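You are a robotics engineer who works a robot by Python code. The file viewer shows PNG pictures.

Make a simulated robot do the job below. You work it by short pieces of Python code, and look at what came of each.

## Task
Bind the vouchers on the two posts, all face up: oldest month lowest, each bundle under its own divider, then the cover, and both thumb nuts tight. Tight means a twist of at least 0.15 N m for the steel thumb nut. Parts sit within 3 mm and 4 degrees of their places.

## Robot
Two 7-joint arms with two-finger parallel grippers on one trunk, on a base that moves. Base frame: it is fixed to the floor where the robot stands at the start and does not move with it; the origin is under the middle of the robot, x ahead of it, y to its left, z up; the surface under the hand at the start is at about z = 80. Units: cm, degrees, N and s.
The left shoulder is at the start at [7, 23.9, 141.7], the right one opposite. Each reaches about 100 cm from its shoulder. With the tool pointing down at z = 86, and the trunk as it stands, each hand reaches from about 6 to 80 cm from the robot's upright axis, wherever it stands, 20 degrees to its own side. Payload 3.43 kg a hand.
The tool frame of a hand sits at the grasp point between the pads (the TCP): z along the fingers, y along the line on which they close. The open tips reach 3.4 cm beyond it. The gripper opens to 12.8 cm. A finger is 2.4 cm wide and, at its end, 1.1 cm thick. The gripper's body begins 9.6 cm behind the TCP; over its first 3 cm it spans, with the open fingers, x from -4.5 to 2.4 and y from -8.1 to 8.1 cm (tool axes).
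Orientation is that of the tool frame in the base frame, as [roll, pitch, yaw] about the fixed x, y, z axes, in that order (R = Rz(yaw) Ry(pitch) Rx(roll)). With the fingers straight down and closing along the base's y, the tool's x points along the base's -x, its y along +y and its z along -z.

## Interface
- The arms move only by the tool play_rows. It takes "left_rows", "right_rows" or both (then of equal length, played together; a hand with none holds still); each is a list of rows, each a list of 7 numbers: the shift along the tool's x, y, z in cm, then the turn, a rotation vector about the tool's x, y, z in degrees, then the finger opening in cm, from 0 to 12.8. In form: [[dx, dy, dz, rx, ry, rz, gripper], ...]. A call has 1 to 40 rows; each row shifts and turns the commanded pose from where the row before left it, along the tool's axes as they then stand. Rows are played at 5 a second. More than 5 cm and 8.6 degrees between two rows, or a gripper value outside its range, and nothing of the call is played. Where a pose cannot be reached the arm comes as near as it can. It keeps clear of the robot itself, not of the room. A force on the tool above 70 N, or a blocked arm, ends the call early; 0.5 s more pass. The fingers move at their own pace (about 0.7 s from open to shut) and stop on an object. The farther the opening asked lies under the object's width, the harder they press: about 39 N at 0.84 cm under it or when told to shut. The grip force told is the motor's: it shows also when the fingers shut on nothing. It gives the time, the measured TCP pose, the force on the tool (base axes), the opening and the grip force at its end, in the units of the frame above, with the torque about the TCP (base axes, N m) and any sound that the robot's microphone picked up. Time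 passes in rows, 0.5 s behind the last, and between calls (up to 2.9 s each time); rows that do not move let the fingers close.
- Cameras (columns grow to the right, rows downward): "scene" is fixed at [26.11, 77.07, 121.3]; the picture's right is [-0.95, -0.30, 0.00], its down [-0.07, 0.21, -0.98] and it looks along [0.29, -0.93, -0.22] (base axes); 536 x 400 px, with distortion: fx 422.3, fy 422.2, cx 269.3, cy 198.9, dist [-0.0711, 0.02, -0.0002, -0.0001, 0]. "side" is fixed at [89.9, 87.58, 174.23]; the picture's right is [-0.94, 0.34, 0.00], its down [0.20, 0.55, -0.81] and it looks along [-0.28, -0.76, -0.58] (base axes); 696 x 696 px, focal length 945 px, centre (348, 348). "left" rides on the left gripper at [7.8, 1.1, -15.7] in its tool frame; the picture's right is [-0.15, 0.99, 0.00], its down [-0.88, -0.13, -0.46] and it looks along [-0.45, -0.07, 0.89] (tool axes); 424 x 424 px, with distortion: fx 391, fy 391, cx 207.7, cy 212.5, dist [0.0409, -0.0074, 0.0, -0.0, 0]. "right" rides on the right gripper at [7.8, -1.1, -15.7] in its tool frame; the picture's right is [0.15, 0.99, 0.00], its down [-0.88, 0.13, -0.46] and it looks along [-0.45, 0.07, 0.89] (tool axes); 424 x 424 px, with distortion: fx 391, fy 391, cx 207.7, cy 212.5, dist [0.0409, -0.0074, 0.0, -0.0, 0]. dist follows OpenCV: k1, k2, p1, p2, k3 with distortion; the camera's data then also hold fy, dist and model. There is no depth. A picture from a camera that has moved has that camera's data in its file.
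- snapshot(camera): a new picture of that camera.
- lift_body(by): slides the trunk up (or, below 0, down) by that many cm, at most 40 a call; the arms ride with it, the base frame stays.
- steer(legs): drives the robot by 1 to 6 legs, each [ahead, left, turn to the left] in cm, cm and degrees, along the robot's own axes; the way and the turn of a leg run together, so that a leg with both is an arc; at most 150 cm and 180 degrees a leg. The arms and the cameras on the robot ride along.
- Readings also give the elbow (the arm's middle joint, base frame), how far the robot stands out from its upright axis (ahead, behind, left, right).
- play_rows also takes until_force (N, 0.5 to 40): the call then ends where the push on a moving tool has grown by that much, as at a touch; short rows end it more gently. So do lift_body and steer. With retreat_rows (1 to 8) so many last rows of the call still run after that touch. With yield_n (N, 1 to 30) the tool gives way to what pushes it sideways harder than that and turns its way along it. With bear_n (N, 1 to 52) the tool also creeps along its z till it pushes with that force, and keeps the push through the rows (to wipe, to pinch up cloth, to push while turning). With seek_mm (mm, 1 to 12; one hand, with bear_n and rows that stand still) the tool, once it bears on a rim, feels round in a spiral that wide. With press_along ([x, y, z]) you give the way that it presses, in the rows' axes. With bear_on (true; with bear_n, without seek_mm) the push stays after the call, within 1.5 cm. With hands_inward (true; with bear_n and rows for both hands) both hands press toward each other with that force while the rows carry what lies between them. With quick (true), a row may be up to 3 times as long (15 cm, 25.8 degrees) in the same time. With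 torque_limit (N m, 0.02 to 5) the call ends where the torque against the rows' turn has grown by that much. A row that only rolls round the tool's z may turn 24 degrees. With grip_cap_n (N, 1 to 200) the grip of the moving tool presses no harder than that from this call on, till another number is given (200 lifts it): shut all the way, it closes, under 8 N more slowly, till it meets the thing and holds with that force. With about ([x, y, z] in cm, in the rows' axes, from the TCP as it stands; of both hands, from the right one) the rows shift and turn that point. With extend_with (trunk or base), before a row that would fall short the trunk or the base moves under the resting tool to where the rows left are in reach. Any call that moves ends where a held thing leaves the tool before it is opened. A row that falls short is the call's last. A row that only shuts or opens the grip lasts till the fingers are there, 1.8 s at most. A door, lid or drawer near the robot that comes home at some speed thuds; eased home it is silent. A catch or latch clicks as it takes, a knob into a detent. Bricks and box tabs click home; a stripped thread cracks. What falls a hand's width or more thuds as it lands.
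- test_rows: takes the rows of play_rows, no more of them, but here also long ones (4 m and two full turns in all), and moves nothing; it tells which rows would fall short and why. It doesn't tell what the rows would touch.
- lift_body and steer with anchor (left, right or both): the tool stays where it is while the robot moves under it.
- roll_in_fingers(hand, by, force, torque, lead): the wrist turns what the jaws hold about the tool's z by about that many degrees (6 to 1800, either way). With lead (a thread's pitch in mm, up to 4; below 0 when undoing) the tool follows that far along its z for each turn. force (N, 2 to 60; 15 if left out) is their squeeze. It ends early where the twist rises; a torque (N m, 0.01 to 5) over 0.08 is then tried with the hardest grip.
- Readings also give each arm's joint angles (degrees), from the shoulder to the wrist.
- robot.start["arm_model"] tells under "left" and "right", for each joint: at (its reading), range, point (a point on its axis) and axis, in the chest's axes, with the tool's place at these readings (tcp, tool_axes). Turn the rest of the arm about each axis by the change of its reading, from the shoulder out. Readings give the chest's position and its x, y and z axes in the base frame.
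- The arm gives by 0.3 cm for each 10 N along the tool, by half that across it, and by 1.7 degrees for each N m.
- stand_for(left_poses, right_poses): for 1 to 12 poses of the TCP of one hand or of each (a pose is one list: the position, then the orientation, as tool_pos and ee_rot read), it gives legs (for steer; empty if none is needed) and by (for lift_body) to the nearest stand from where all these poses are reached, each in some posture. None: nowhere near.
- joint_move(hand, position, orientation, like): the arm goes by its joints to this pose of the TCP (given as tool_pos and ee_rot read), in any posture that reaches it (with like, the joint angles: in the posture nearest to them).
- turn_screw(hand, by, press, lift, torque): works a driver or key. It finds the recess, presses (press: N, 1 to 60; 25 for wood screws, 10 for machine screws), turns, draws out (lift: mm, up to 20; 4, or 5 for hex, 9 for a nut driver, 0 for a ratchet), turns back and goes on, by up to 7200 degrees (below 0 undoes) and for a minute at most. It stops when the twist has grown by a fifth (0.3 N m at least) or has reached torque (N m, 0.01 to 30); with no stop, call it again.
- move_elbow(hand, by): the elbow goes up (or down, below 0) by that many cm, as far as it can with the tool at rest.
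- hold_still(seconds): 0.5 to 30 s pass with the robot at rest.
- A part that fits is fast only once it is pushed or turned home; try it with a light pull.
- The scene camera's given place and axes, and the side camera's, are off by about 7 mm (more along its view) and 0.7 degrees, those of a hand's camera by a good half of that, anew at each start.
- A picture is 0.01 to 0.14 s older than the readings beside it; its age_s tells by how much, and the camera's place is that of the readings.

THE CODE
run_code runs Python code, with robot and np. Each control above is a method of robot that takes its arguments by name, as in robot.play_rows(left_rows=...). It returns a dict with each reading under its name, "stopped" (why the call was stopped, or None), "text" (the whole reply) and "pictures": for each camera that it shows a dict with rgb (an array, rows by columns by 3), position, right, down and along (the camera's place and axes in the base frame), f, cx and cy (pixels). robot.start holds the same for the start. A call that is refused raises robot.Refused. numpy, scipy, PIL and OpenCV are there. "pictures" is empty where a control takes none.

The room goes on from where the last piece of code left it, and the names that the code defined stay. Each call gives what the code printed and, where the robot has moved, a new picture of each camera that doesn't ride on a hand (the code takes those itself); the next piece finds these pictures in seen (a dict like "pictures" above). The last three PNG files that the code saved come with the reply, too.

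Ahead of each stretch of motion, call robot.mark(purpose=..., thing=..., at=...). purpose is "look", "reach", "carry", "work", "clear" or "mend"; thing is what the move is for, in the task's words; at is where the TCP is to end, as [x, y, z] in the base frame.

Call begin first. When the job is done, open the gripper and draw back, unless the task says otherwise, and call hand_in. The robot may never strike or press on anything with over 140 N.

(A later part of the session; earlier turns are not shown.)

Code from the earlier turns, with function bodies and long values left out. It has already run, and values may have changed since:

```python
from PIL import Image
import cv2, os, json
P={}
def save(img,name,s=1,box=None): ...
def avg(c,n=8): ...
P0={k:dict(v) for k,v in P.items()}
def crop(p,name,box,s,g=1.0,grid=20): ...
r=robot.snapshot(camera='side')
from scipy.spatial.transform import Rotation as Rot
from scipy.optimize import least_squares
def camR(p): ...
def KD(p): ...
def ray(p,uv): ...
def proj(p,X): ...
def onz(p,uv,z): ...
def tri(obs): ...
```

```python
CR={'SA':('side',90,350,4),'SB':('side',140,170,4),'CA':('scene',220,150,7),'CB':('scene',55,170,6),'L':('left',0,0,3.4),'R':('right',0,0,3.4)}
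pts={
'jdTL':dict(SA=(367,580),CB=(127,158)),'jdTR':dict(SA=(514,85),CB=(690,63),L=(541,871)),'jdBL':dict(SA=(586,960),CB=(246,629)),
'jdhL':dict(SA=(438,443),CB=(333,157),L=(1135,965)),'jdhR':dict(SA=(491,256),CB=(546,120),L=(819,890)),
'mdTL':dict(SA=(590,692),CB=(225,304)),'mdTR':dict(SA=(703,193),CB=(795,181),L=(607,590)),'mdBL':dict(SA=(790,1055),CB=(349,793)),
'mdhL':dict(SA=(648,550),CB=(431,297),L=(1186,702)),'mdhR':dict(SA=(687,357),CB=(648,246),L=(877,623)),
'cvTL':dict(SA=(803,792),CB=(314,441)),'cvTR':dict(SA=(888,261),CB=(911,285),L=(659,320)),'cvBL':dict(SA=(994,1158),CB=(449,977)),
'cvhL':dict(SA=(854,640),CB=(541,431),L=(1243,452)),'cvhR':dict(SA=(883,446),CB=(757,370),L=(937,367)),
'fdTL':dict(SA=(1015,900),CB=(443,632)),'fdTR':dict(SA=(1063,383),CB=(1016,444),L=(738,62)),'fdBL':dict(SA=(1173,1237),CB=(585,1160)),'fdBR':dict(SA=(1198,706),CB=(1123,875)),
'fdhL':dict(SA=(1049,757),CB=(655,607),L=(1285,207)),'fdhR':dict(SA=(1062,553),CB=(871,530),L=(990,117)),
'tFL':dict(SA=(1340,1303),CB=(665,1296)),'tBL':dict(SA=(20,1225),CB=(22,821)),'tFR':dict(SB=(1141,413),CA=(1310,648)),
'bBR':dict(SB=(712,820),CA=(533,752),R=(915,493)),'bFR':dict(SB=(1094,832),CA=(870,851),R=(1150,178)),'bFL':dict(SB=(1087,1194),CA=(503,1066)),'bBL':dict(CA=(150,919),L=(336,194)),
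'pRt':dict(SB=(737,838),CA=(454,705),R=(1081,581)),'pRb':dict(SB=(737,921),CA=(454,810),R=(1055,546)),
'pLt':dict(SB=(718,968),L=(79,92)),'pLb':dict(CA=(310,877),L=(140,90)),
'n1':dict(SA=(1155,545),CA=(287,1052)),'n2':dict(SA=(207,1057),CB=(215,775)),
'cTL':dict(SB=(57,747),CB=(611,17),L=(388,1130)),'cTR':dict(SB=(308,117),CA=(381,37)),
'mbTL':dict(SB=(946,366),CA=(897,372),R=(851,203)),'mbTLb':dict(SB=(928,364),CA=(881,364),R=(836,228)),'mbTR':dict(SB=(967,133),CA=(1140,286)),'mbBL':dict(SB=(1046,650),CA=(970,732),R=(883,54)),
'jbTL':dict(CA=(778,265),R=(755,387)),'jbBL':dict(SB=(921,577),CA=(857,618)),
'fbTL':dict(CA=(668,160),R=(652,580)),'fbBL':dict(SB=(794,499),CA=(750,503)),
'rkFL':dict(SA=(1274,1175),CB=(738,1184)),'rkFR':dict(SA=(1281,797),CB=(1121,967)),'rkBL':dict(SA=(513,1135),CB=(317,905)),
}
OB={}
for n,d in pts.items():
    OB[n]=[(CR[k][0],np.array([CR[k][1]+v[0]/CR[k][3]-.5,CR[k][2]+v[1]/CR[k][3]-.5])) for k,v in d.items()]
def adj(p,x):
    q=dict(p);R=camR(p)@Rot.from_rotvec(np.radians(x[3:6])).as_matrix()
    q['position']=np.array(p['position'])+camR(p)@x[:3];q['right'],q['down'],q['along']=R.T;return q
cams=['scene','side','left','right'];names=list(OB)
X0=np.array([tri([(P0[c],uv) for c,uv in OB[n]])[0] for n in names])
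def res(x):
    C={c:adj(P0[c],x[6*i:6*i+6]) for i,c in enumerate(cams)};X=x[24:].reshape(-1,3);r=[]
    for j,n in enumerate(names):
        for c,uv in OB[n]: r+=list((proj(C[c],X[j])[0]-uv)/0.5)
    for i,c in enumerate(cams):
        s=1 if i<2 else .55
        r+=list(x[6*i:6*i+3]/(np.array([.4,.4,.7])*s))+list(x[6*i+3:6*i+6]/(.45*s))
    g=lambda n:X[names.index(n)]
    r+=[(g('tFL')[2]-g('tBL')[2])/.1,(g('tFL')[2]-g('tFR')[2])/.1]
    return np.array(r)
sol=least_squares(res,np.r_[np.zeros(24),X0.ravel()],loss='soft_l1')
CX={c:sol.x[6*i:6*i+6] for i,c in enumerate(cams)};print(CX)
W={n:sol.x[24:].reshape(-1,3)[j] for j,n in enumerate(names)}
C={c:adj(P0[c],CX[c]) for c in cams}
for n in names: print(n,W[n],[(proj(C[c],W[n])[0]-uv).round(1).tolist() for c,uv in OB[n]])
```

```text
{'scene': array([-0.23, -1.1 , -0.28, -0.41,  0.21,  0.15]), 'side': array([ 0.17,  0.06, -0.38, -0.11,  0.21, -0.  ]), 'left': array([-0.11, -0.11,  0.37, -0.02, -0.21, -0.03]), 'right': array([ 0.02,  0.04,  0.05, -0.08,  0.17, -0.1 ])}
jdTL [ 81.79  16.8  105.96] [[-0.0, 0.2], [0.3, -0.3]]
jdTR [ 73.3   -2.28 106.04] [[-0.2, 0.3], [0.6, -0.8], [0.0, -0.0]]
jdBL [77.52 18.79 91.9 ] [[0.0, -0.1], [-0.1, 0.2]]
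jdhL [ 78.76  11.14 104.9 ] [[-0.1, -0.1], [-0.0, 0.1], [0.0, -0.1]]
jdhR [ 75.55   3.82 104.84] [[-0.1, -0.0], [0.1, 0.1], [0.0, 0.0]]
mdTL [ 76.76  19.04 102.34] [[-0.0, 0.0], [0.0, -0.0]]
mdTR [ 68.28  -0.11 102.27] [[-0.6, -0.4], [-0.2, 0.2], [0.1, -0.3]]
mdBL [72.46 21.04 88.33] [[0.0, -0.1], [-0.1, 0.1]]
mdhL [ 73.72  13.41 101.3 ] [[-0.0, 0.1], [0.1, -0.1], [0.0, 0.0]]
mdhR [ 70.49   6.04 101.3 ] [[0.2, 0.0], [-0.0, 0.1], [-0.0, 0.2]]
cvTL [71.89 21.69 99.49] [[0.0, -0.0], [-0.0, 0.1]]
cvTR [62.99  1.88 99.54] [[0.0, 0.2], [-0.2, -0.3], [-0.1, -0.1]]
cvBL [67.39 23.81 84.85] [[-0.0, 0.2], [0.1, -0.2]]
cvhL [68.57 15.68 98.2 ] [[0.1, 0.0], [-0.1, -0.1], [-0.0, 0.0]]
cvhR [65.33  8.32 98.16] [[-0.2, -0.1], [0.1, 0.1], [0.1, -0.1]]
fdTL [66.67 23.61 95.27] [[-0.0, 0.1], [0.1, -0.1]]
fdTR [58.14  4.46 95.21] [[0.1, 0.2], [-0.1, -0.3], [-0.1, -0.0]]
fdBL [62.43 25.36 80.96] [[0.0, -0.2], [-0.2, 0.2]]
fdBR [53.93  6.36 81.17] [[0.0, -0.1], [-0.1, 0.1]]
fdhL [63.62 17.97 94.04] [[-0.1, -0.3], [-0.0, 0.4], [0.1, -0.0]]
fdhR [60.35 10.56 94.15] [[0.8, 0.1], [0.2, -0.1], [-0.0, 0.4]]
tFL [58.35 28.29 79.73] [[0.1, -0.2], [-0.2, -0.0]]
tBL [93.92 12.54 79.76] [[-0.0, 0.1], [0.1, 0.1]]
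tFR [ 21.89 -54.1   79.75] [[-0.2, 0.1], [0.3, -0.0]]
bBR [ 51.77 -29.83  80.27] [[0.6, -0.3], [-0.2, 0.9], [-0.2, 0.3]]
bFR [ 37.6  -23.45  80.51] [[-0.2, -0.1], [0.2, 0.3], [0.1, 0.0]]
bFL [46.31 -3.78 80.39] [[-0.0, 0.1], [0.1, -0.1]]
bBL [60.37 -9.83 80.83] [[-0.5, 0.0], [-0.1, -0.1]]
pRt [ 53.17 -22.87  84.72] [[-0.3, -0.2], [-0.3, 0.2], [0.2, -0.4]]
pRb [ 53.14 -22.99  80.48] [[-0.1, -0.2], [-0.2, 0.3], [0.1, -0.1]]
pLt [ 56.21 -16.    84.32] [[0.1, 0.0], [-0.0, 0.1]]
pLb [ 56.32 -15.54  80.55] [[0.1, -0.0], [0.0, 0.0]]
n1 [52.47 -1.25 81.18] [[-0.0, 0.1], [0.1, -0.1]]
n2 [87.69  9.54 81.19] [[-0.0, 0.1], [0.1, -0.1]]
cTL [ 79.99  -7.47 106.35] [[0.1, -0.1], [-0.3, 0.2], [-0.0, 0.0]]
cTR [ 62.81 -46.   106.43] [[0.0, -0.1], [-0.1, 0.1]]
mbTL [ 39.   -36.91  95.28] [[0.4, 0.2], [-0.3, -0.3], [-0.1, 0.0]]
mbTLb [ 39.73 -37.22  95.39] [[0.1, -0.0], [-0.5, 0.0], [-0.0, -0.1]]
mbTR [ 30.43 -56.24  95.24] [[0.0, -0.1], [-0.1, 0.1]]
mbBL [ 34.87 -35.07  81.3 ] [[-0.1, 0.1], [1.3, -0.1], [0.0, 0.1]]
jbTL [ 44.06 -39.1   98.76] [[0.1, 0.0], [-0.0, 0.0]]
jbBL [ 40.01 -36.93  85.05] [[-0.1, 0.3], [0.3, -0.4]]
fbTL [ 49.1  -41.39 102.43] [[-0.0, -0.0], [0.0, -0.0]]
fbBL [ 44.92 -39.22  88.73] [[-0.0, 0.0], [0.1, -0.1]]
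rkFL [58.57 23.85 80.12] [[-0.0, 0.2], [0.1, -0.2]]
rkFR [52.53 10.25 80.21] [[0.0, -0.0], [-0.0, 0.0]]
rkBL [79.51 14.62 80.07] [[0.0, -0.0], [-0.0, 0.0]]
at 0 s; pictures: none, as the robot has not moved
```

```python
TH=np.radians(-23.9)
U=np.array([np.cos(TH),np.sin(TH),0]);V=np.array([-np.sin(TH),np.cos(TH),0]);Z=np.array([0,0,1.])
RT=np.array([U,V,Z]).T
O=np.array([54.73,-19.27,0])
def toT(X): return (np.asarray(X)-O)@RT
def frT(x): return O+np.asarray(x,float)@RT.T
for n in names: print(n,toT(W[n]))
print('robot',toT([0,0,0]),'Lsh',toT([7,23.9,141.7]),'Rsh',toT([7,-23.9,141.7]))
print('LH',toT(robot.start['left_tool_pos']),'RH',toT(robot.start['right_tool_pos']))
for a,b in [('jdTL','jdBL'),('mdTL','mdBL'),('cvTL','cvBL'),('fdTL','fdBL'),('mbTL','mbBL'),('jbTL','jbBL'),('fbTL','fbBL')]:
    d=toT(W[a])-toT(W[b]);print(a,np.linalg.norm(d),np.degrees(np.arctan2(d[0],d[2])))
crop(P['scene'],'a.png',(0,0,536,400),2.6,1.5)
crop(P['side'],'b.png',(0,0,696,696),2,1.5,40)
crop(P['side'],'c.png',(230,520,420,680),8,2.2,10)
```

```text
jdTL [ 10.12  43.94 105.96]
jdTR [ 10.1   23.06 106.04]
jdBL [ 5.42 44.03 91.9 ]
jdhL [  9.65  37.53 104.9 ]
jdhR [  9.68  29.55 104.84]
mdTL [  4.62  43.95 102.34]
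mdTR [  4.63  23.01 102.27]
mdBL [-0.12 44.04 88.33]
mdhL [  4.12  37.57 101.3 ]
mdhR [  4.15  29.52 101.3 ]
cvTL [-0.9  44.4  99.49]
cvTR [-1.02 22.68 99.54]
cvBL [-5.88 44.52 84.85]
cvhL [-1.5  37.56 98.2 ]
cvhR [-1.49 29.52 98.16]
fdTL [-6.45 44.04 95.27]
fdTR [-6.5  23.07 95.21]
fdBL [-11.04  43.92  80.96]
fdBR [-11.12  23.1   81.17]
fdhL [-6.96 37.65 94.04]
fdhR [-6.95 29.55 94.15]
tFL [-15.96  44.95  79.73]
tBL [22.94 44.96 79.76]
tFR [-15.91 -45.15  79.75]
bBR [  1.57 -10.85  80.27]
bFR [-13.97 -10.76  80.51]
bFL [-13.97  10.75  80.39]
bBL [ 1.33 10.91 80.83]
pRt [ 0.03 -3.92 84.72]
pRb [ 0.06 -4.05 80.48]
pLt [ 0.03  3.59 84.32]
pLb [-0.05  4.05 80.55]
n1 [-9.36 15.56 81.18]
n2 [18.46 39.69 81.19]
cTL [ 18.31  21.02 106.35]
cTR [ 18.22 -21.16 106.43]
mbTL [ -7.24 -22.5   95.28]
mbTLb [ -6.44 -22.49  95.39]
mbTR [ -7.24 -43.64  95.24]
mbBL [-11.76 -22.49  81.3 ]
jbTL [ -1.72 -22.45  98.76]
jbBL [ -6.3  -22.11  85.05]
fbTL [  3.82 -22.5  102.43]
fbBL [ -0.89 -22.21  88.73]
rkFL [-13.96  40.98  80.12]
rkFR [-13.97  26.09  80.21]
rkBL [ 8.93 41.03 80.07]
robot [-57.84  -4.56   0.  ] Lsh [-61.13  20.13 141.7 ] Rsh [-41.76 -23.57 141.7 ]
LH [  0.67  24.51 115.84] RH [ -1.79 -24.76 122.69]
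jdTL 14.83314481013719 18.505749837654932
mdTL 14.789628411728035 18.700050276091755
cvTL 15.455623571115106 18.785459056551115
fdTL 15.020890880056559 17.796568387254517
mbTL 14.69498016653679 17.908384905652614
jbTL 14.451170737323071 18.476930826728267
fbTL 14.483294698359416 18.943596326588256
at 0 s; pictures: a.png, b.png, c.png
```

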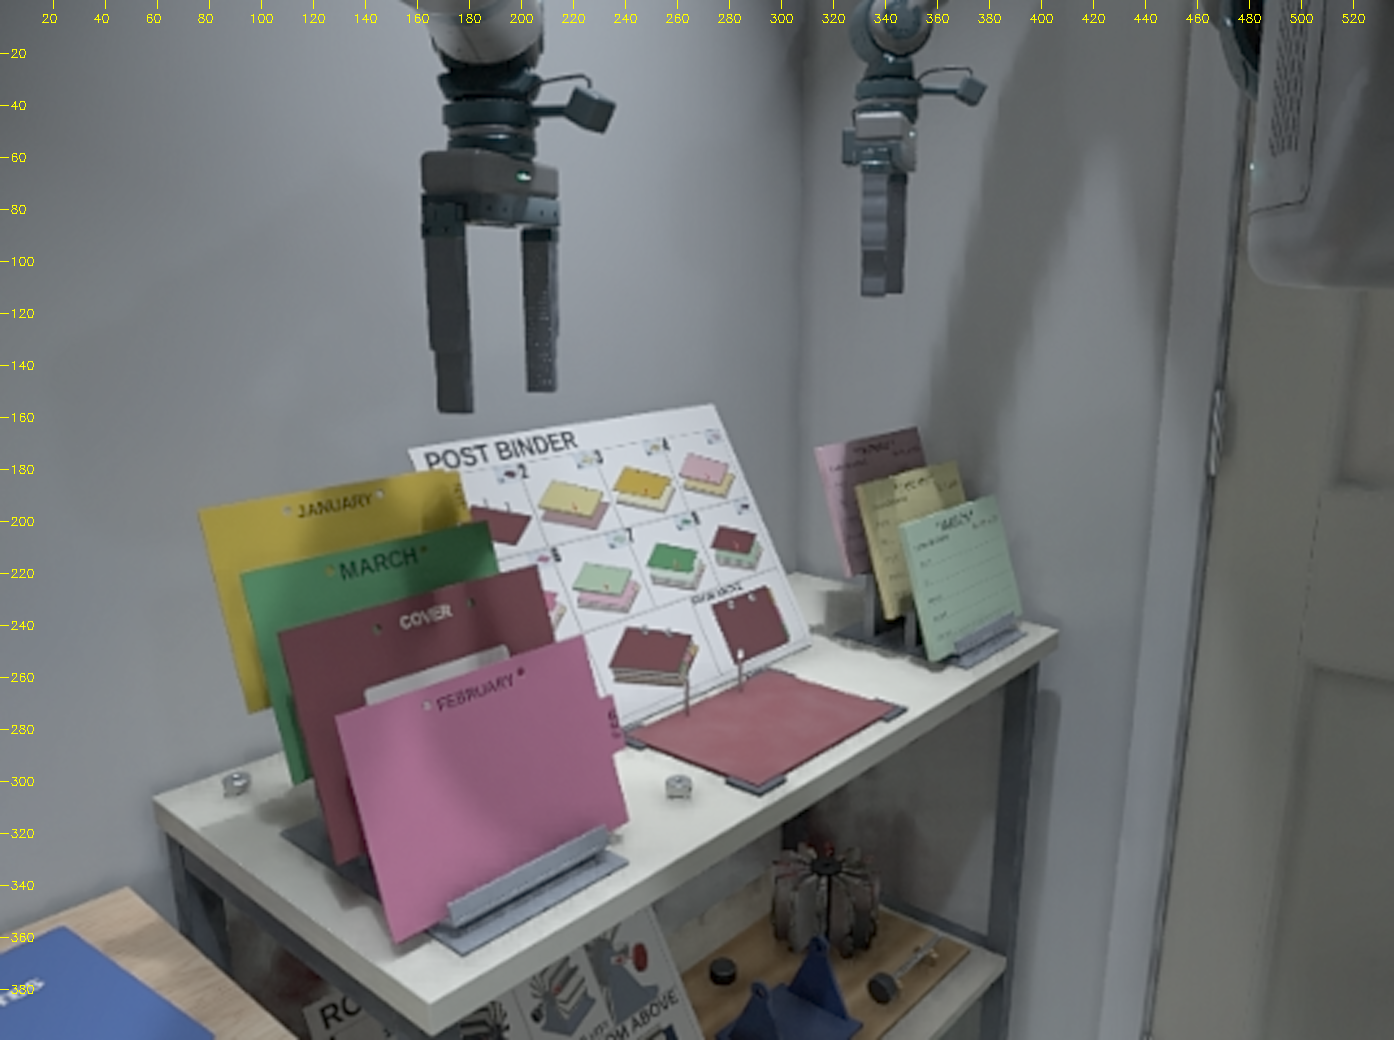

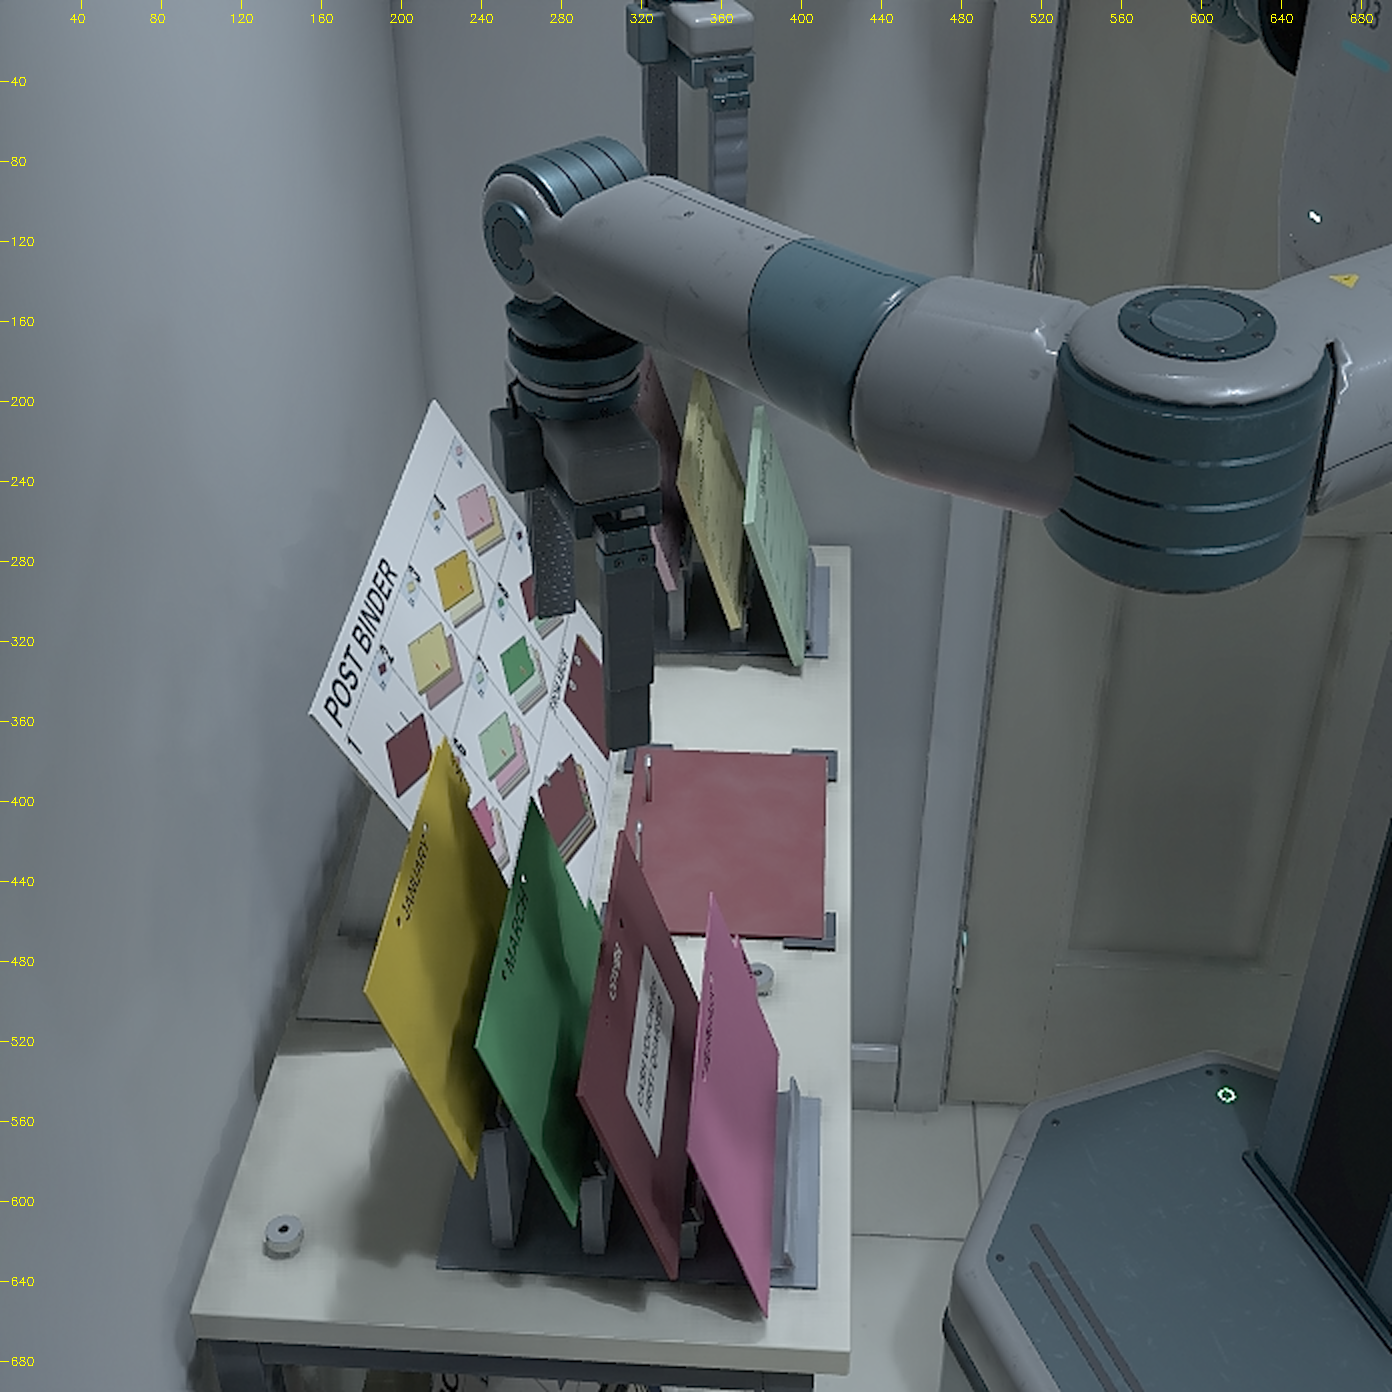

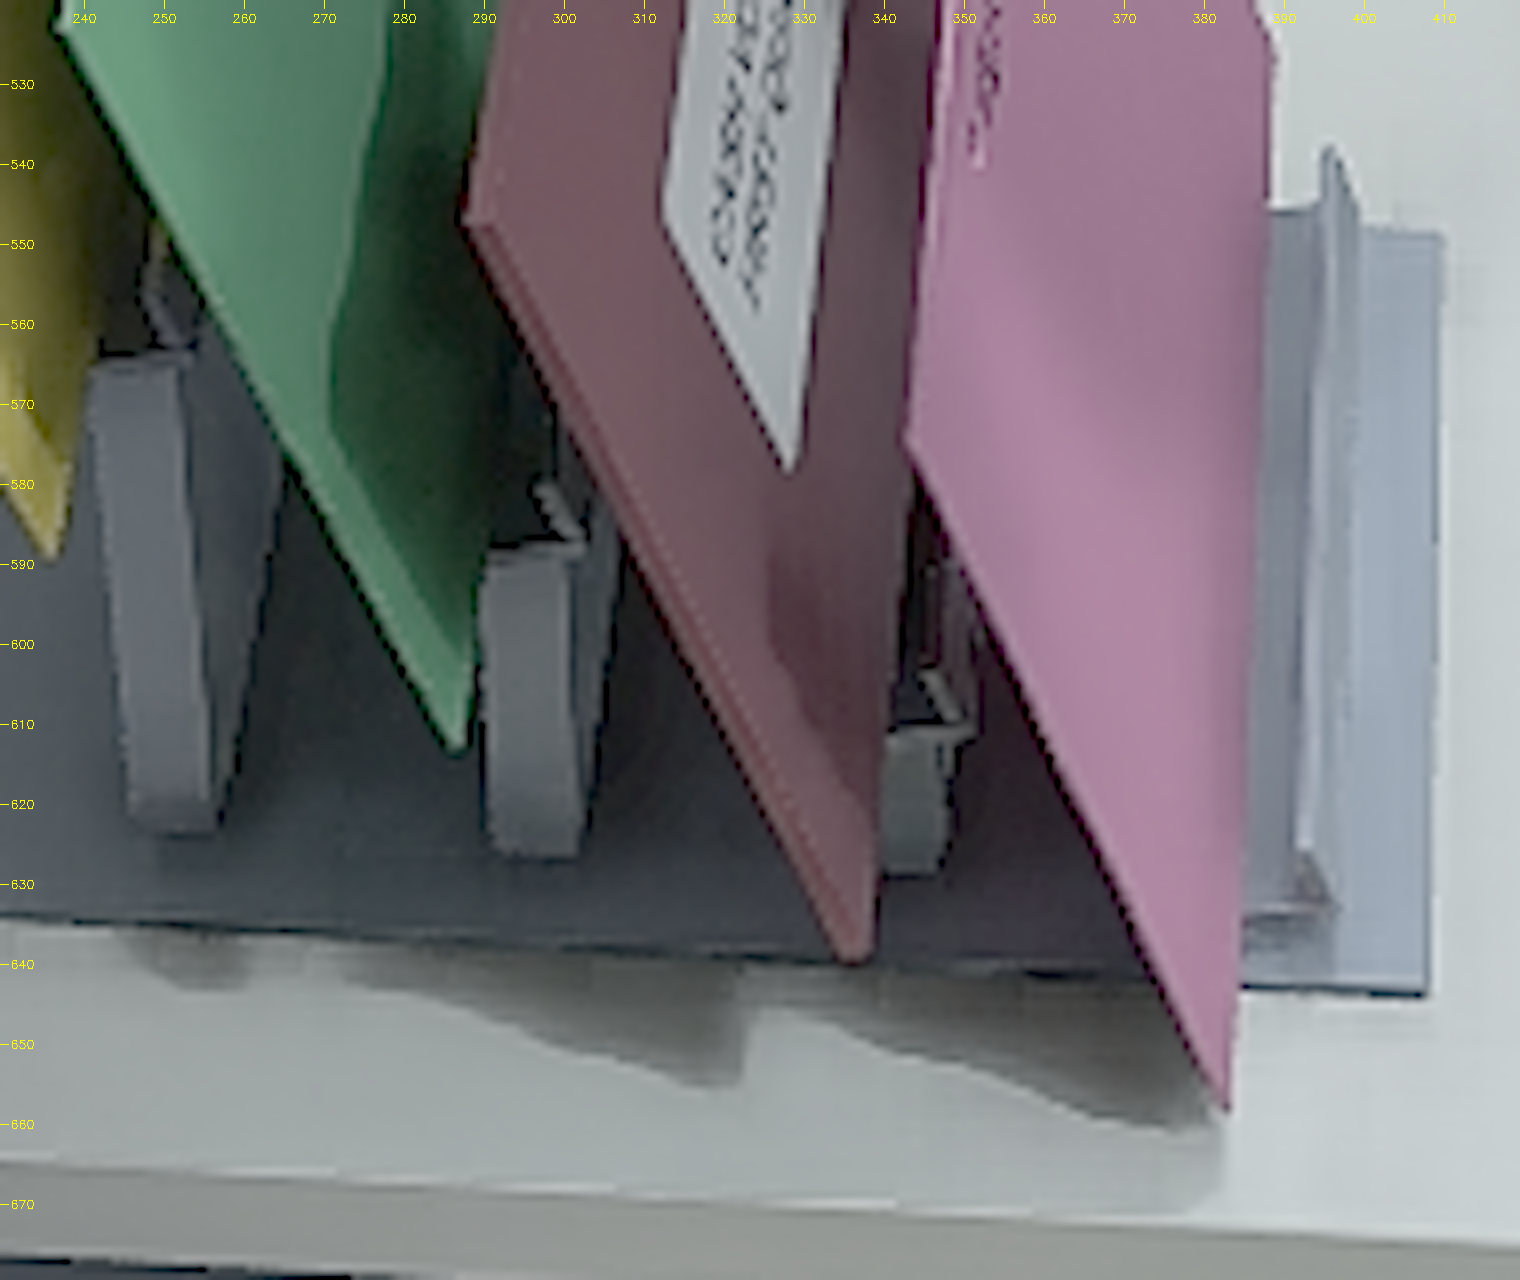

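```python
sd,sc=C['side'],C['scene']
for uv in [(426,555),(448,555),(480,552),(560,552)]: print('floor/wall',uv,toT(onz(sd,uv,0)))
# corner of walls
for uv in [(196,20),(203,120),(209,190)]:
    o,d=ray(sd,uv);o2,d2=ray(sc,(306,180))
    t=np.linalg.solve(np.array([d[:2],-d2[:2]]).T,(o2-o)[:2]);print('corner',toT(o+t[0]*d))
for z in (70,75,80): print('wood',toT(onz(sc,(49,341),z)),toT(onz(sc,(113,398),z)),toT(onz(sc,(0,358),z)))
for uv in [(481,620),(520,555),(606,527),(476,660),(490,690)]: print('base',toT(onz(sd,uv,25)),onz(sd,uv,25))
print('col',onz(sd,(622,580),25),onz(sd,(695,680),25))
print('card bottom',toT(onz(C['left'],(608/3.4,316/3.4),80)),toT(onz(sc,(220+645/7,150+682/7),80)))
for c in cams: C[c]['f32']=P0[c]['f32']
a=crop(P['left'],'a.png',(10,12,55,42),16,1.2,10)
b=crop(P['right'],'a.png',(292,150,337,180),16,1.2,10)
c=crop(P['side'],'a.png',(300,370,345,440),16,1.2,10)
d=crop(P['scene'],'a.png',(250,240,295,310),16,1.2,10)
Image.fromarray(np.vstack([np.hstack([a,b]),np.hstack([c,d])])).save('a.png')
a=crop(P['side'],'b.png',(120,595,165,640),16,1.2,10);b=crop(P['scene'],'b.png',(70,280,115,325),16,1.2,10)
c=crop(P['left'],'b.png',(218,240,263,285),16,1.2,10);d=crop(P['left'],'b.png',(60,95,105,140),16,1.2,10)
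Image.fromarray(np.vstack([np.hstack([a,b]),np.hstack([c,d])])).save('b.png')
```

```text
floor/wall (426, 555) [-20.19 -45.55   0.  ]
floor/wall (448, 555) [-25.51 -45.92   0.  ]
floor/wall (480, 552) [-33.3  -47.41  -0.  ]
floor/wall (560, 552) [-52.75 -48.74   0.  ]
corner [ 24.8  -47.11 126.44]
corner [ 25.34 -47.85 108.46]
corner [ 25.46 -48.01  94.52]
wood [27.64 46.37 70.  ] [-0.67 46.29 70.  ] [28.57 56.36 70.  ]
wood [18.81 49.26 75.  ] [-6.81 49.18 75.  ] [19.64 58.3  75.  ]
wood [ 9.97 52.15 80.  ] [-12.94  52.08  80.  ] [10.72 60.23 80.  ]
base [-29.53  -7.08  25.  ] [ 24.86 -13.78  25.  ]
base [-38.41 -24.26  25.  ] [  9.78 -25.89  25.  ]
base [-57.49 -33.48  25.  ] [-11.39 -26.59  25.  ]
base [-28.17   2.12  25.  ] [29.84 -5.92 25.  ]
base [-30.41   8.34  25.  ] [30.31  0.68 25.  ]
col [ -6.41 -12.94  25.  ] [-5.76 11.6  25.  ]
card bottom [ 2.99 21.1  80.  ] [  3.44 -21.43  80.  ]
at 0 s; pictures: a.png, b.png
```

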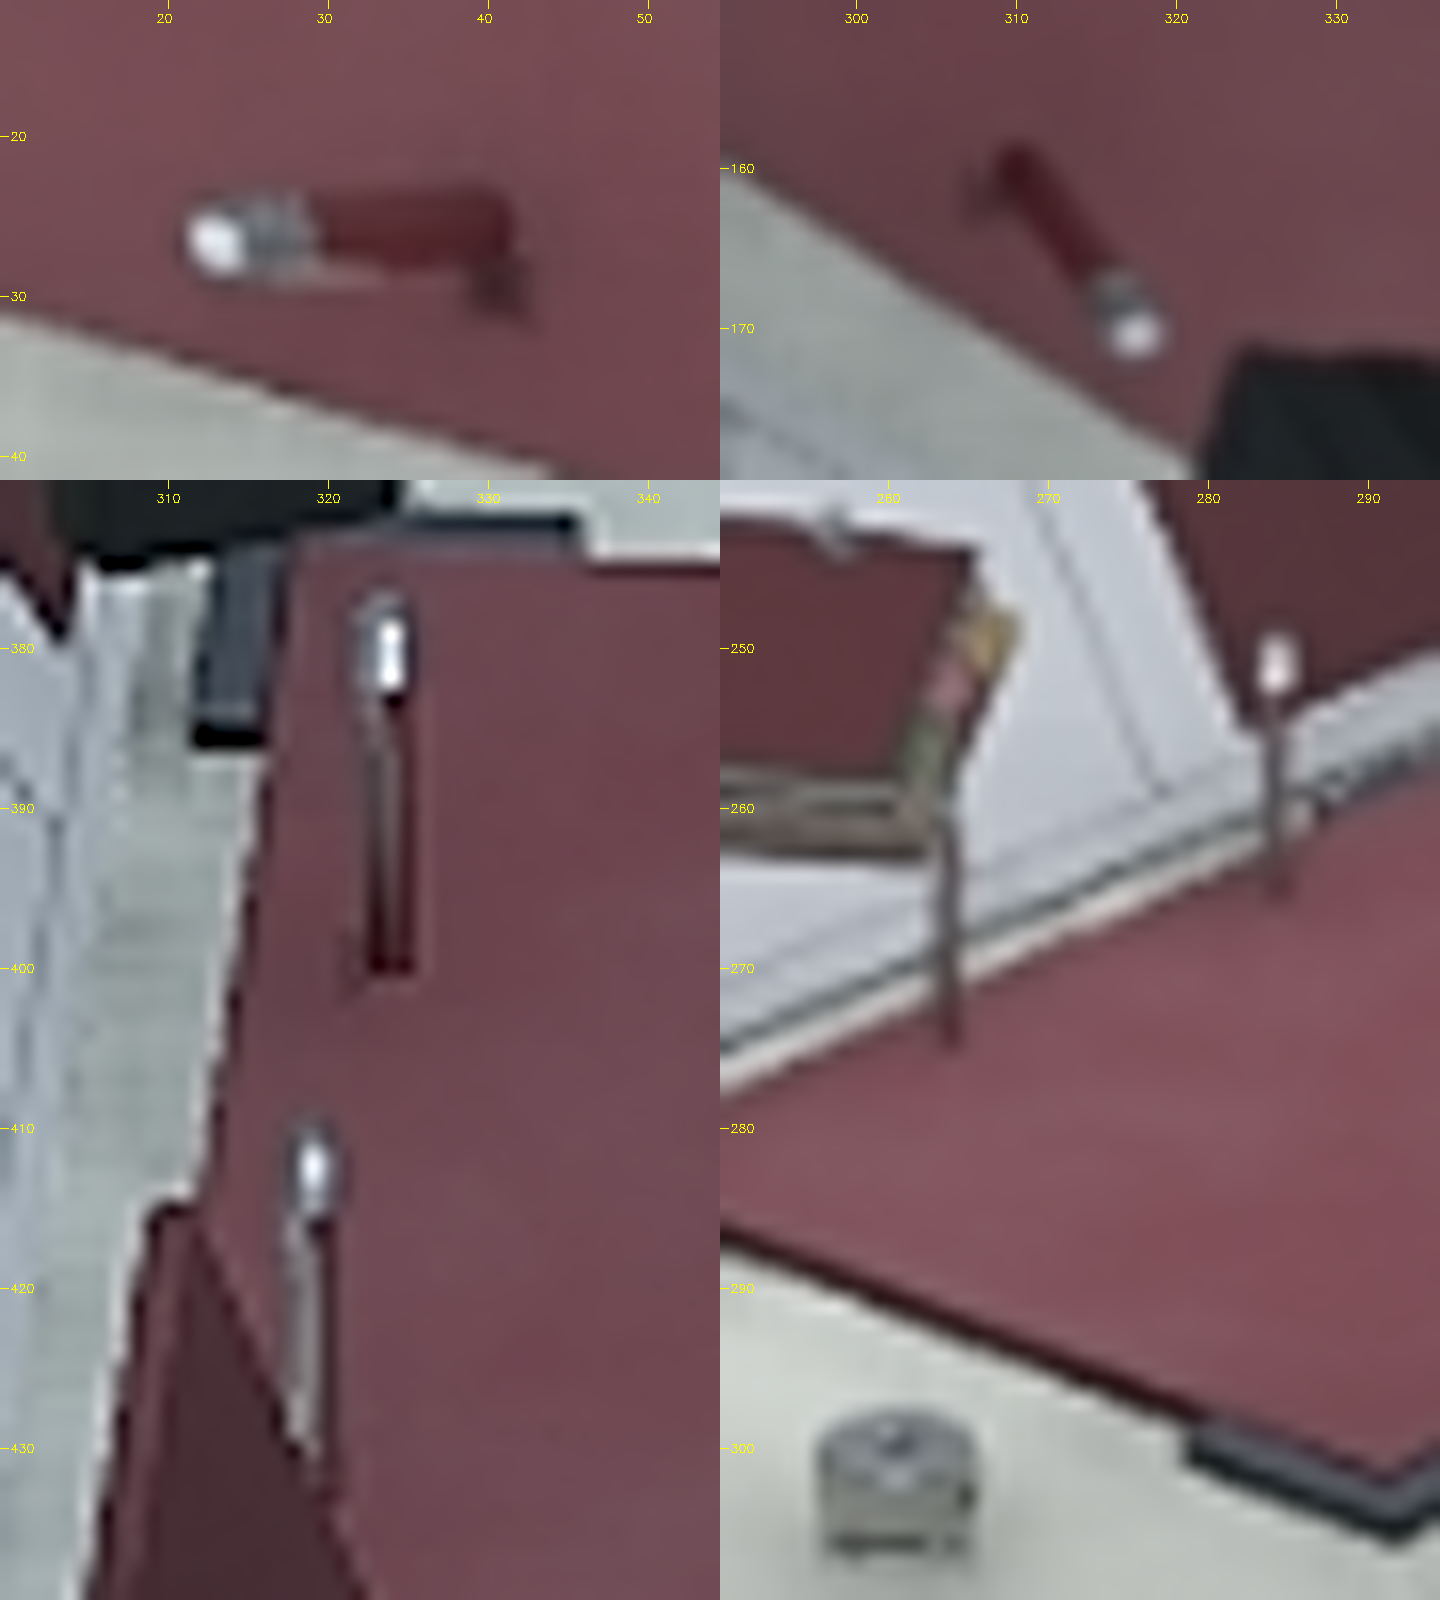

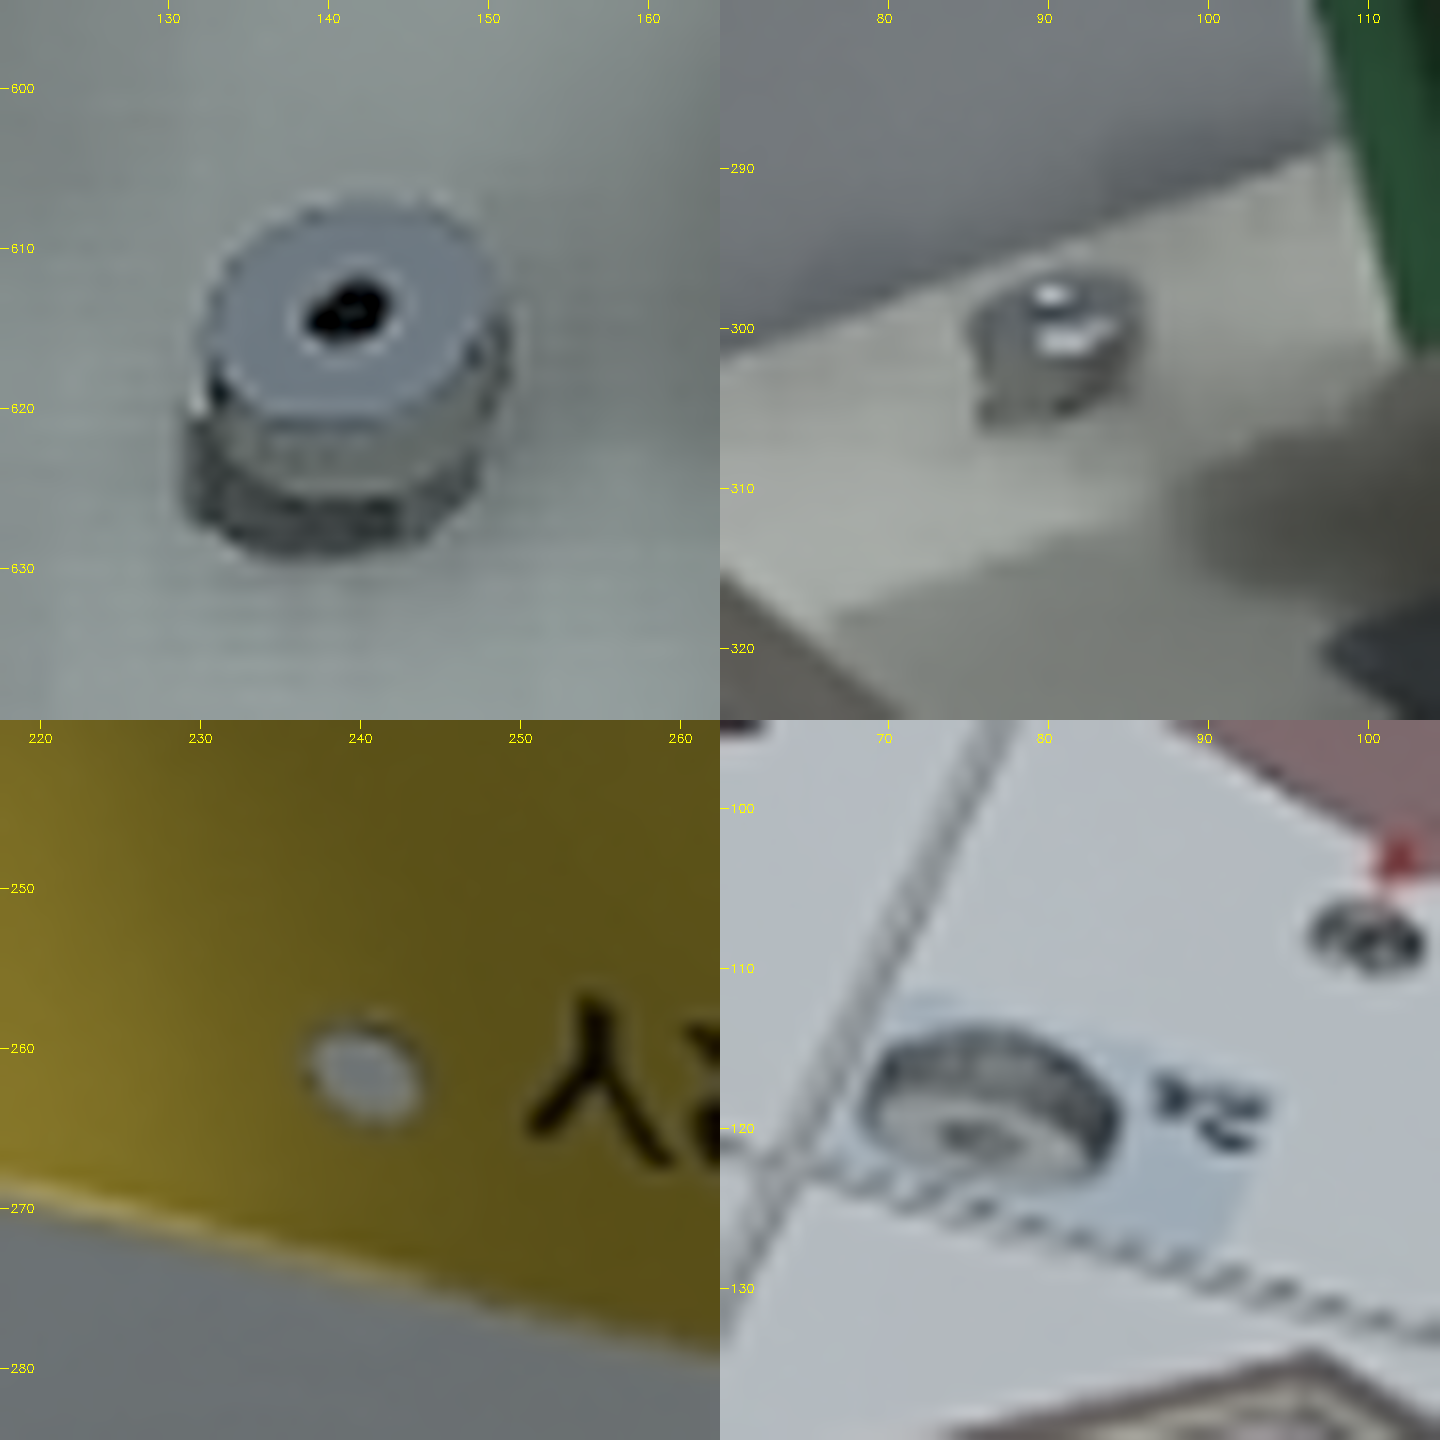

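```python
from scipy.spatial.transform import Slerp
AM=robot.start['arm_model']
def T4(R,p): 
    T=np.eye(4);T[:3,:3]=R;T[:3,3]=p;return T
inv=np.linalg.inv
def rx(a):return Rot.from_euler('x',a,degrees=True).as_matrix()
def ry(a):return Rot.from_euler('y',a,degrees=True).as_matrix()
def rz(a):return Rot.from_euler('z',a,degrees=True).as_matrix()
def rod(k,a):
    K=np.array([[0,-k[2],k[1]],[k[2],0,-k[0]],[-k[1],k[0],0]]);return np.eye(3)+np.sin(a)*K+(1-np.cos(a))*K@K
AMn={h:dict(at=np.array(m['at']),pt=np.array(m['point']),ax=np.array([np.array(a)/np.linalg.norm(a) for a in m['axis']]),rng=np.array(m['range']),T=T4(Rot.from_matrix(np.array(m['tool_axes']).T).as_matrix(),m['tcp'])) for h,m in AM.items()}
def fk(h,q):
    m=AMn[h];R=np.eye(3);t=np.zeros(3);ps=[];axs=[]
    for i in range(7):
        ps.append(R@m['pt'][i]+t);axs.append(R@m['ax'][i])
        Ri=rod(m['ax'][i],np.radians(q[i]-m['at'][i]));t=t+R@(m['pt'][i]-Ri@m['pt'][i]);R=R@Ri
    return T4(R,t)@m['T'],np.array(ps),np.array(axs)
def ik(h,T,q,it=30,k0=0.0):
    q=np.array(q,float);rg=AMn[h]['rng'];mid=rg.mean(1);hw=(rg[:,1]-rg[:,0])/2
    for n in range(it):
        F,ps,axs=fk(h,q);e=np.r_[T[:3,3]-F[:3,3],20*Rot.from_matrix(T[:3,:3]@F[:3,:3].T).as_rotvec()]
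        if np.linalg.norm(e)<.02 and n>3:break
        J=np.vstack([np.cross(axs,F[:3,3]-ps).T,20*axs.T]);Jp=J.T@inv(J@J.T+1*np.eye(6))
        dq=Jp@e
        if n<3: dq+=(np.eye(7)-Jp@J)@(-k0*((q-mid)/hw)**5)
        dq=np.degrees(dq);q=np.clip(q+dq*min(1,15/max(abs(dq).max(),1e-9)),rg[:,0],rg[:,1])
    return q,np.linalg.norm(e),ps
TT=T4(RT,O)   # table frame in base
def pose(r,h): return T4(Rot.from_euler('xyz',r[h+'_ee_rot'],degrees=True).as_matrix(),r[h+'_tool_pos'])
def poseT(r,h): return inv(TT)@pose(r,h)
# finger thickness from the right hand's picture
Tr=pose(robot.start,'right');p=C['right']
for uv in [(1100,585),(1150,590),(1190,622),(1250,700),(1310,728),(1380,790),(1440,850),(1062,715),(245,458),(195,449),(150,475),(80,530),(20,547)]:
    o,d=ray(p,np.array(uv)/3.4-.5);o=(inv(Tr)@np.r_[o,1])[:3];d=Tr[:3,:3].T@d;print(uv,o+d*(1.2-o[0])/d[0])
def Gpick(al,b,a=1.2):
    c,s=np.cos(np.radians(al)),np.sin(np.radians(al));z=np.array([-s,-c,0]);y=np.array([0,0,1.]);return T4(np.array([np.cross(y,z),y,z]).T,[a,b,0])
def Gplace(be,sg,b=0,a=-15.2):
    z=np.array([np.cos(np.radians(be)),np.sin(np.radians(be)),0]);y=np.array([0,0,sg*1.]);return T4(np.array([np.cross(y,z),y,z]).T,[a,b,0])
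RK=ry(-72)
SH={'jb':[-1.7,-33,97.6],'jd':[9.7,33.54,104.85],'fb':[3.85,-33,101.2],'fd':[-6.92,33.56,94.08],'mb':[-7.23,-33,94.05],'md':[4.16,33.54,101.28],'cv':[-1.35,33.54,98.13]}
SH={k:T4(RK,v) for k,v in SH.items()}
def interp(A,B,n):
    s=Slerp([0,1],Rot.from_matrix([A[:3,:3],B[:3,:3]]));return [T4(s(t).as_matrix(),A[:3,3]*(1-t)+B[:3,3]*t) for t in np.arange(1,n+1)/n]
def sim(h,chest,q,ways,k0=.3,pr=True):
    A=chest@fk(h,q)[0]
    for nm,B in ways:
        em=0;ev=1e9
        for T in interp(A,B,15):
            q,e,ps=ik(h,inv(chest)@T,q,k0=k0);em=max(em,e);el=(chest@np.r_[ps[3],1])[:3];ev=min(ev,el[1])
        A=B
        if pr:print(nm,q.round(0),'err %.2f'%em,'elb',el.round(0),'minv %.0f'%ev,'wr',(chest@np.r_[ps[5],1])[:3].round(0))
    return q
chest=T4(rz(-10),[-54,11,136])
HO=T4(rz(10)@ry(-35),[-5,3,104])
G=Gpick(50,8)
ways=[]
for k in SH: ways+=[(k,SH[k]@G),('ho',HO@G)]
DOWN=np.diag([-1.,1,-1])
ways+=[('n1',T4(rz(90)@DOWN,[-9.4,15.6,83.5])),('p',T4(rz(90)@DOWN,[0,-4,87])),('n2',T4(rz(0)@DOWN,[18.5,39.7,83.5])),('p',T4(rz(0)@DOWN,[0,4,87]))]
sim('left',chest,AM['left']['at'],ways)
for sg in (1,-1):
    G2=Gplace(10,sg)
    sim('right',chest,AM['right']['at'],[('ho',HO@G2),('pl',T4(np.eye(3),[0,0,82])@G2)]*2)
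```

```text
(1100, 585) [1.2  6.36 3.78]
(1150, 590) [1.2  7.18 3.87]
(1190, 622) [1.2  7.42 2.66]
(1250, 700) [ 1.2   7.33 -0.  ]
(1310, 728) [ 1.2   7.86 -0.64]
(1380, 790) [ 1.2   8.06 -2.16]
(1440, 850) [ 1.2   8.12 -3.43]
(1062, 715) [ 1.2   4.52 -1.26]
(245, 458) [ 1.2  -6.77  3.98]
(195, 449) [ 1.2  -7.52  4.05]
(150, 475) [ 1.2  -7.66  2.63]
(80, 530) [ 1.2  -7.65  0.27]
(20, 547) [ 1.2  -8.01 -0.52]
jb [ 69.  -1. -89.  67. -82.  48. -16.] err 0.00 elb [ -5.  22. 121.] minv 22 wr [  4. -10. 116.]
ho [ 54.  45. -71. 100. -53.  64. -14.] err 0.00 elb [-12.  57. 118.] minv 25 wr [  7.  29. 115.]
jd [ 66.  63. -73.  75. -56.  84. -67.] err 0.00 elb [-17.  66. 128.] minv 58 wr [ 16.  57. 123.]
ho [ 60.  46. -79. 100. -48.  61. -18.] err 0.00 elb [-11.  57. 120.] minv 57 wr [  7.  29. 115.]
fb [ 71.  -4. -83.  56. -78.  56. -25.] err 0.00 elb [ -5.  21. 123.] minv 21 wr [ 10. -10. 120.]
ho [ 55.  45. -71. 100. -53.  64. -14.] err 0.00 elb [-12.  57. 118.] minv 23 wr [  7.  29. 115.]
fd [ 39.  76. -67. 102. -59.  62. -69.] err 0.00 elb [-27.  72. 127.] minv 58 wr [ -1.  57. 112.]
ho [ 55.  45. -71. 100. -53.  64. -14.] err 0.00 elb [-12.  57. 118.] minv 57 wr [  7.  29. 115.]
mb [ 62.  -1. -87.  75. -95.  48.  -7.] err 0.00 elb [ -7.  23. 116.] minv 23 wr [ -1. -10. 112.]
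ho [ 53.  45. -69. 100. -54.  65. -13.] err 0.00 elb [-12.  57. 117.] minv 26 wr [  7.  29. 115.]
md [ 57.  68. -69.  86. -57.  77. -66.] err 0.00 elb [-21.  69. 127.] minv 58 wr [ 10.  57. 120.]
ho [ 58.  46. -76. 100. -50.  62. -16.] err 0.00 elb [-11.  57. 120.] minv 57 wr [  7.  29. 115.]
cv [ 50.  73. -69.  95. -57.  70. -67.] err 0.00 elb [-24.  71. 127.] minv 58 wr [  5.  57. 116.]
ho [ 56.  46. -74. 100. -51.  63. -15.] err 0.00 elb [-12.  57. 119.] minv 57 wr [  7.  29. 115.]
n1 [  60.   33. -101.  113. -125.   77.    7.] err 0.00 elb [ -8.  48. 116.] minv 48 wr [ -9.  16. 107.]
p [  69.    6. -101.   81. -108.   75.   -1.] err 0.00 elb [ -4.  28. 121.] minv 28 wr [  0.  -4. 111.]
n2 [  66.   42.  -95.   63.  -97.   64. -146.] err 0.00 elb [ -8.  54. 122.] minv 31 wr [ 18.  40. 107.]
p [  69.   17. -101.   91. -111.   75.  -91.] err 0.00 elb [ -3.  36. 121.] minv 36 wr [  0.   4. 111.]
ho [ -66.  147.   29.  120. -139. -115.  122.] err 61.43 elb [-21. -41. 149.] minv -56 wr [-10. -23. 123.]
pl [ -66.  147.   13.  137. -164.  115.  172.] err 82.51 elb [-22. -42. 148.] minv -55 wr [-23. -24. 119.]
ho [ -66.  147.   21.  136. -164.  115.  172.] err 67.77 elb [-22. -42. 148.] minv -42 wr [-20. -22. 121.]
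pl [ -66.  147.   13.  137. -164.  115.  172.] err 68.27 elb [-22. -42. 148.] minv -42 wr [-23. -24. 119.]
ho [ -66.  102.  128.  144. -164.   16. -164.] err 79.47 elb [-48. -56. 143.] minv -56 wr [-35. -29. 158.]
pl [ -15.   -1.   -8.   56. -164.  -79. -172.] err 43.25 elb [-59. -11.  94.] minv -13 wr [-39. -11.  66.]
ho [  -2.   -5.    1.   44. -164. -115. -172.] err 42.99 elb [-49. -10.  93.] minv -13 wr [-29. -12.  66.]
pl [ -15.   -1.   -8.   56. -164.  -79. -172.] err 43.25 elb [-59. -11.  94.] minv -13 wr [-39. -11.  66.]
at 0 s; pictures: none, as the robot has not moved
```

```python
rng=np.random.default_rng(0)
PL=T4(np.eye(3),[0,0,82])
for sg in (1,-1):
    G2=Gplace(10,sg);out=[]
    for i in range(60):
        rg=AMn['right']['rng'];q0=rng.uniform(rg[:,0],rg[:,1])
        q,e,ps=ik('right',inv(chest)@PL@G2,q0,it=80)
        if e<.05:
            for j in range(10): q,e,ps=ik('right',inv(chest)@PL@G2,q,k0=.3)
            out.append((np.minimum(q-rg[:,0],rg[:,1]-q).min(),q,(chest@np.r_[ps[3],1])[:3]))
    out.sort(key=lambda x:-x[0]);print(sg)
    for m,q,el in out[:10]:
        q2=q
        for T in interp(PL@G2,HO@G2,10): q2,e,ps=ik('right',inv(chest)@T,q2,k0=.3)
        print(round(m),q.round(0),el.round(0),'| ho',q2.round(0),round(e,1),(chest@np.r_[ps[3],1])[:3].round(0))
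```

```text
1
48 [  2.  28. -76.  96.  85.  56.  25.] [-52. -31.  97.] | ho [  3.  29. -72.  95.  46.  66.  45.] 0.0 [-51. -32.  97.]
48 [  1.  28. -74.  96.  84.  55.  25.] [-53. -31.  97.] | ho [  3.  29. -72.  95.  46.  66.  46.] 0.0 [-52. -32.  97.]
48 [  0.  28. -73.  96.  83.  54.  25.] [-53. -31.  97.] | ho [  3.  29. -71.  95.  45.  66.  46.] 0.0 [-52. -32.  97.]
48 [ -0.  27. -72.  96.  83.  53.  25.] [-54. -30.  97.] | ho [  3.  29. -71.  95.  45.  65.  46.] 0.0 [-52. -32.  97.]
48 [ -5.  26. -64.  96.  78.  48.  27.] [-57. -29.  96.] | ho [  1.  28. -68.  95.  43.  64.  47.] 0.0 [-53. -31.  97.]
29 [ -17.   17.  -43.   96. -123.  -31. -143.] [-64. -22.  96.] | ho [   3.   29.  -72.   95. -134.  -66. -134.] 0.0 [-52. -32.  97.]
29 [ -17.   17.  -43.   96. -123.  -31. -143.] [-64. -22.  96.] | ho [   3.   29.  -72.   95. -134.  -66. -134.] 0.0 [-52. -32.  97.]
29 [ -17.   17.  -43.   96. -123.  -31. -143.] [-64. -22.  96.] | ho [   3.   29.  -72.   95. -134.  -66. -134.] 0.0 [-52. -32.  97.]
24 [-28.   1. -19.  96.  -7.  20.  89.] [-68. -10.  97.] | ho [-17.  14. -35.  95.   7.  52.  77.] 0.0 [-63. -21.  95.]
23 [-28.   0. -19.  96.  -9.  20.  90.] [-68. -10.  97.] | ho [-18.  14. -35.  95.   6.  52.  78.] 0.0 [-63. -20.  95.]
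-1
48 [  7.  29. -83.  96. -91. -62.  25.] [-49. -32.  97.] | ho [  13.   31.  -87.   95. -124.  -74.   38.] 0.0 [-46. -34.  99.]
48 [  7.  29. -83.  96. -91. -62.  25.] [-50. -32.  97.] | ho [  13.   31.  -87.   95. -124.  -74.   38.] 0.0 [-46. -34.  99.]
48 [  7.  29. -83.  96. -91. -62.  25.] [-50. -32.  97.] | ho [  13.   31.  -87.   95. -124.  -74.   38.] 0.0 [-46. -34.  99.]
48 [  7.  29. -83.  96. -91. -62.  25.] [-50. -32.  97.] | ho [  13.   31.  -87.   95. -124.  -74.   38.] 0.0 [-46. -34.  99.]
48 [  7.  29. -82.  96. -91. -61.  25.] [-50. -32.  97.] | ho [  13.   31.  -87.   95. -124.  -74.   38.] 0.0 [-46. -34.  99.]
48 [  6.  29. -81.  96. -92. -60.  25.] [-50. -32.  97.] | ho [  13.   31.  -87.   95. -124.  -74.   38.] 0.0 [-46. -34.  99.]
48 [  5.  29. -81.  96. -92. -60.  25.] [-51. -32.  97.] | ho [  13.   31.  -87.   95. -124.  -74.   38.] 0.0 [-46. -34.  99.]
48 [  5.  29. -79.  96. -93. -59.  25.] [-51. -32.  97.] | ho [  13.   31.  -86.   95. -124.  -74.   38.] 0.0 [-46. -34.  99.]
48 [  4.  28. -78.  96. -93. -58.  25.] [-51. -31.  97.] | ho [  13.   31.  -86.   95. -124.  -74.   39.] 0.0 [-46. -34.  99.]
48 [  3.  28. -76.  96. -94. -57.  25.] [-52. -31.  97.] | ho [  13.   31.  -86.   95. -124.  -74.   39.] 0.0 [-46. -34.  99.]
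at 0 s; pictures: none, as the robot has not moved
```

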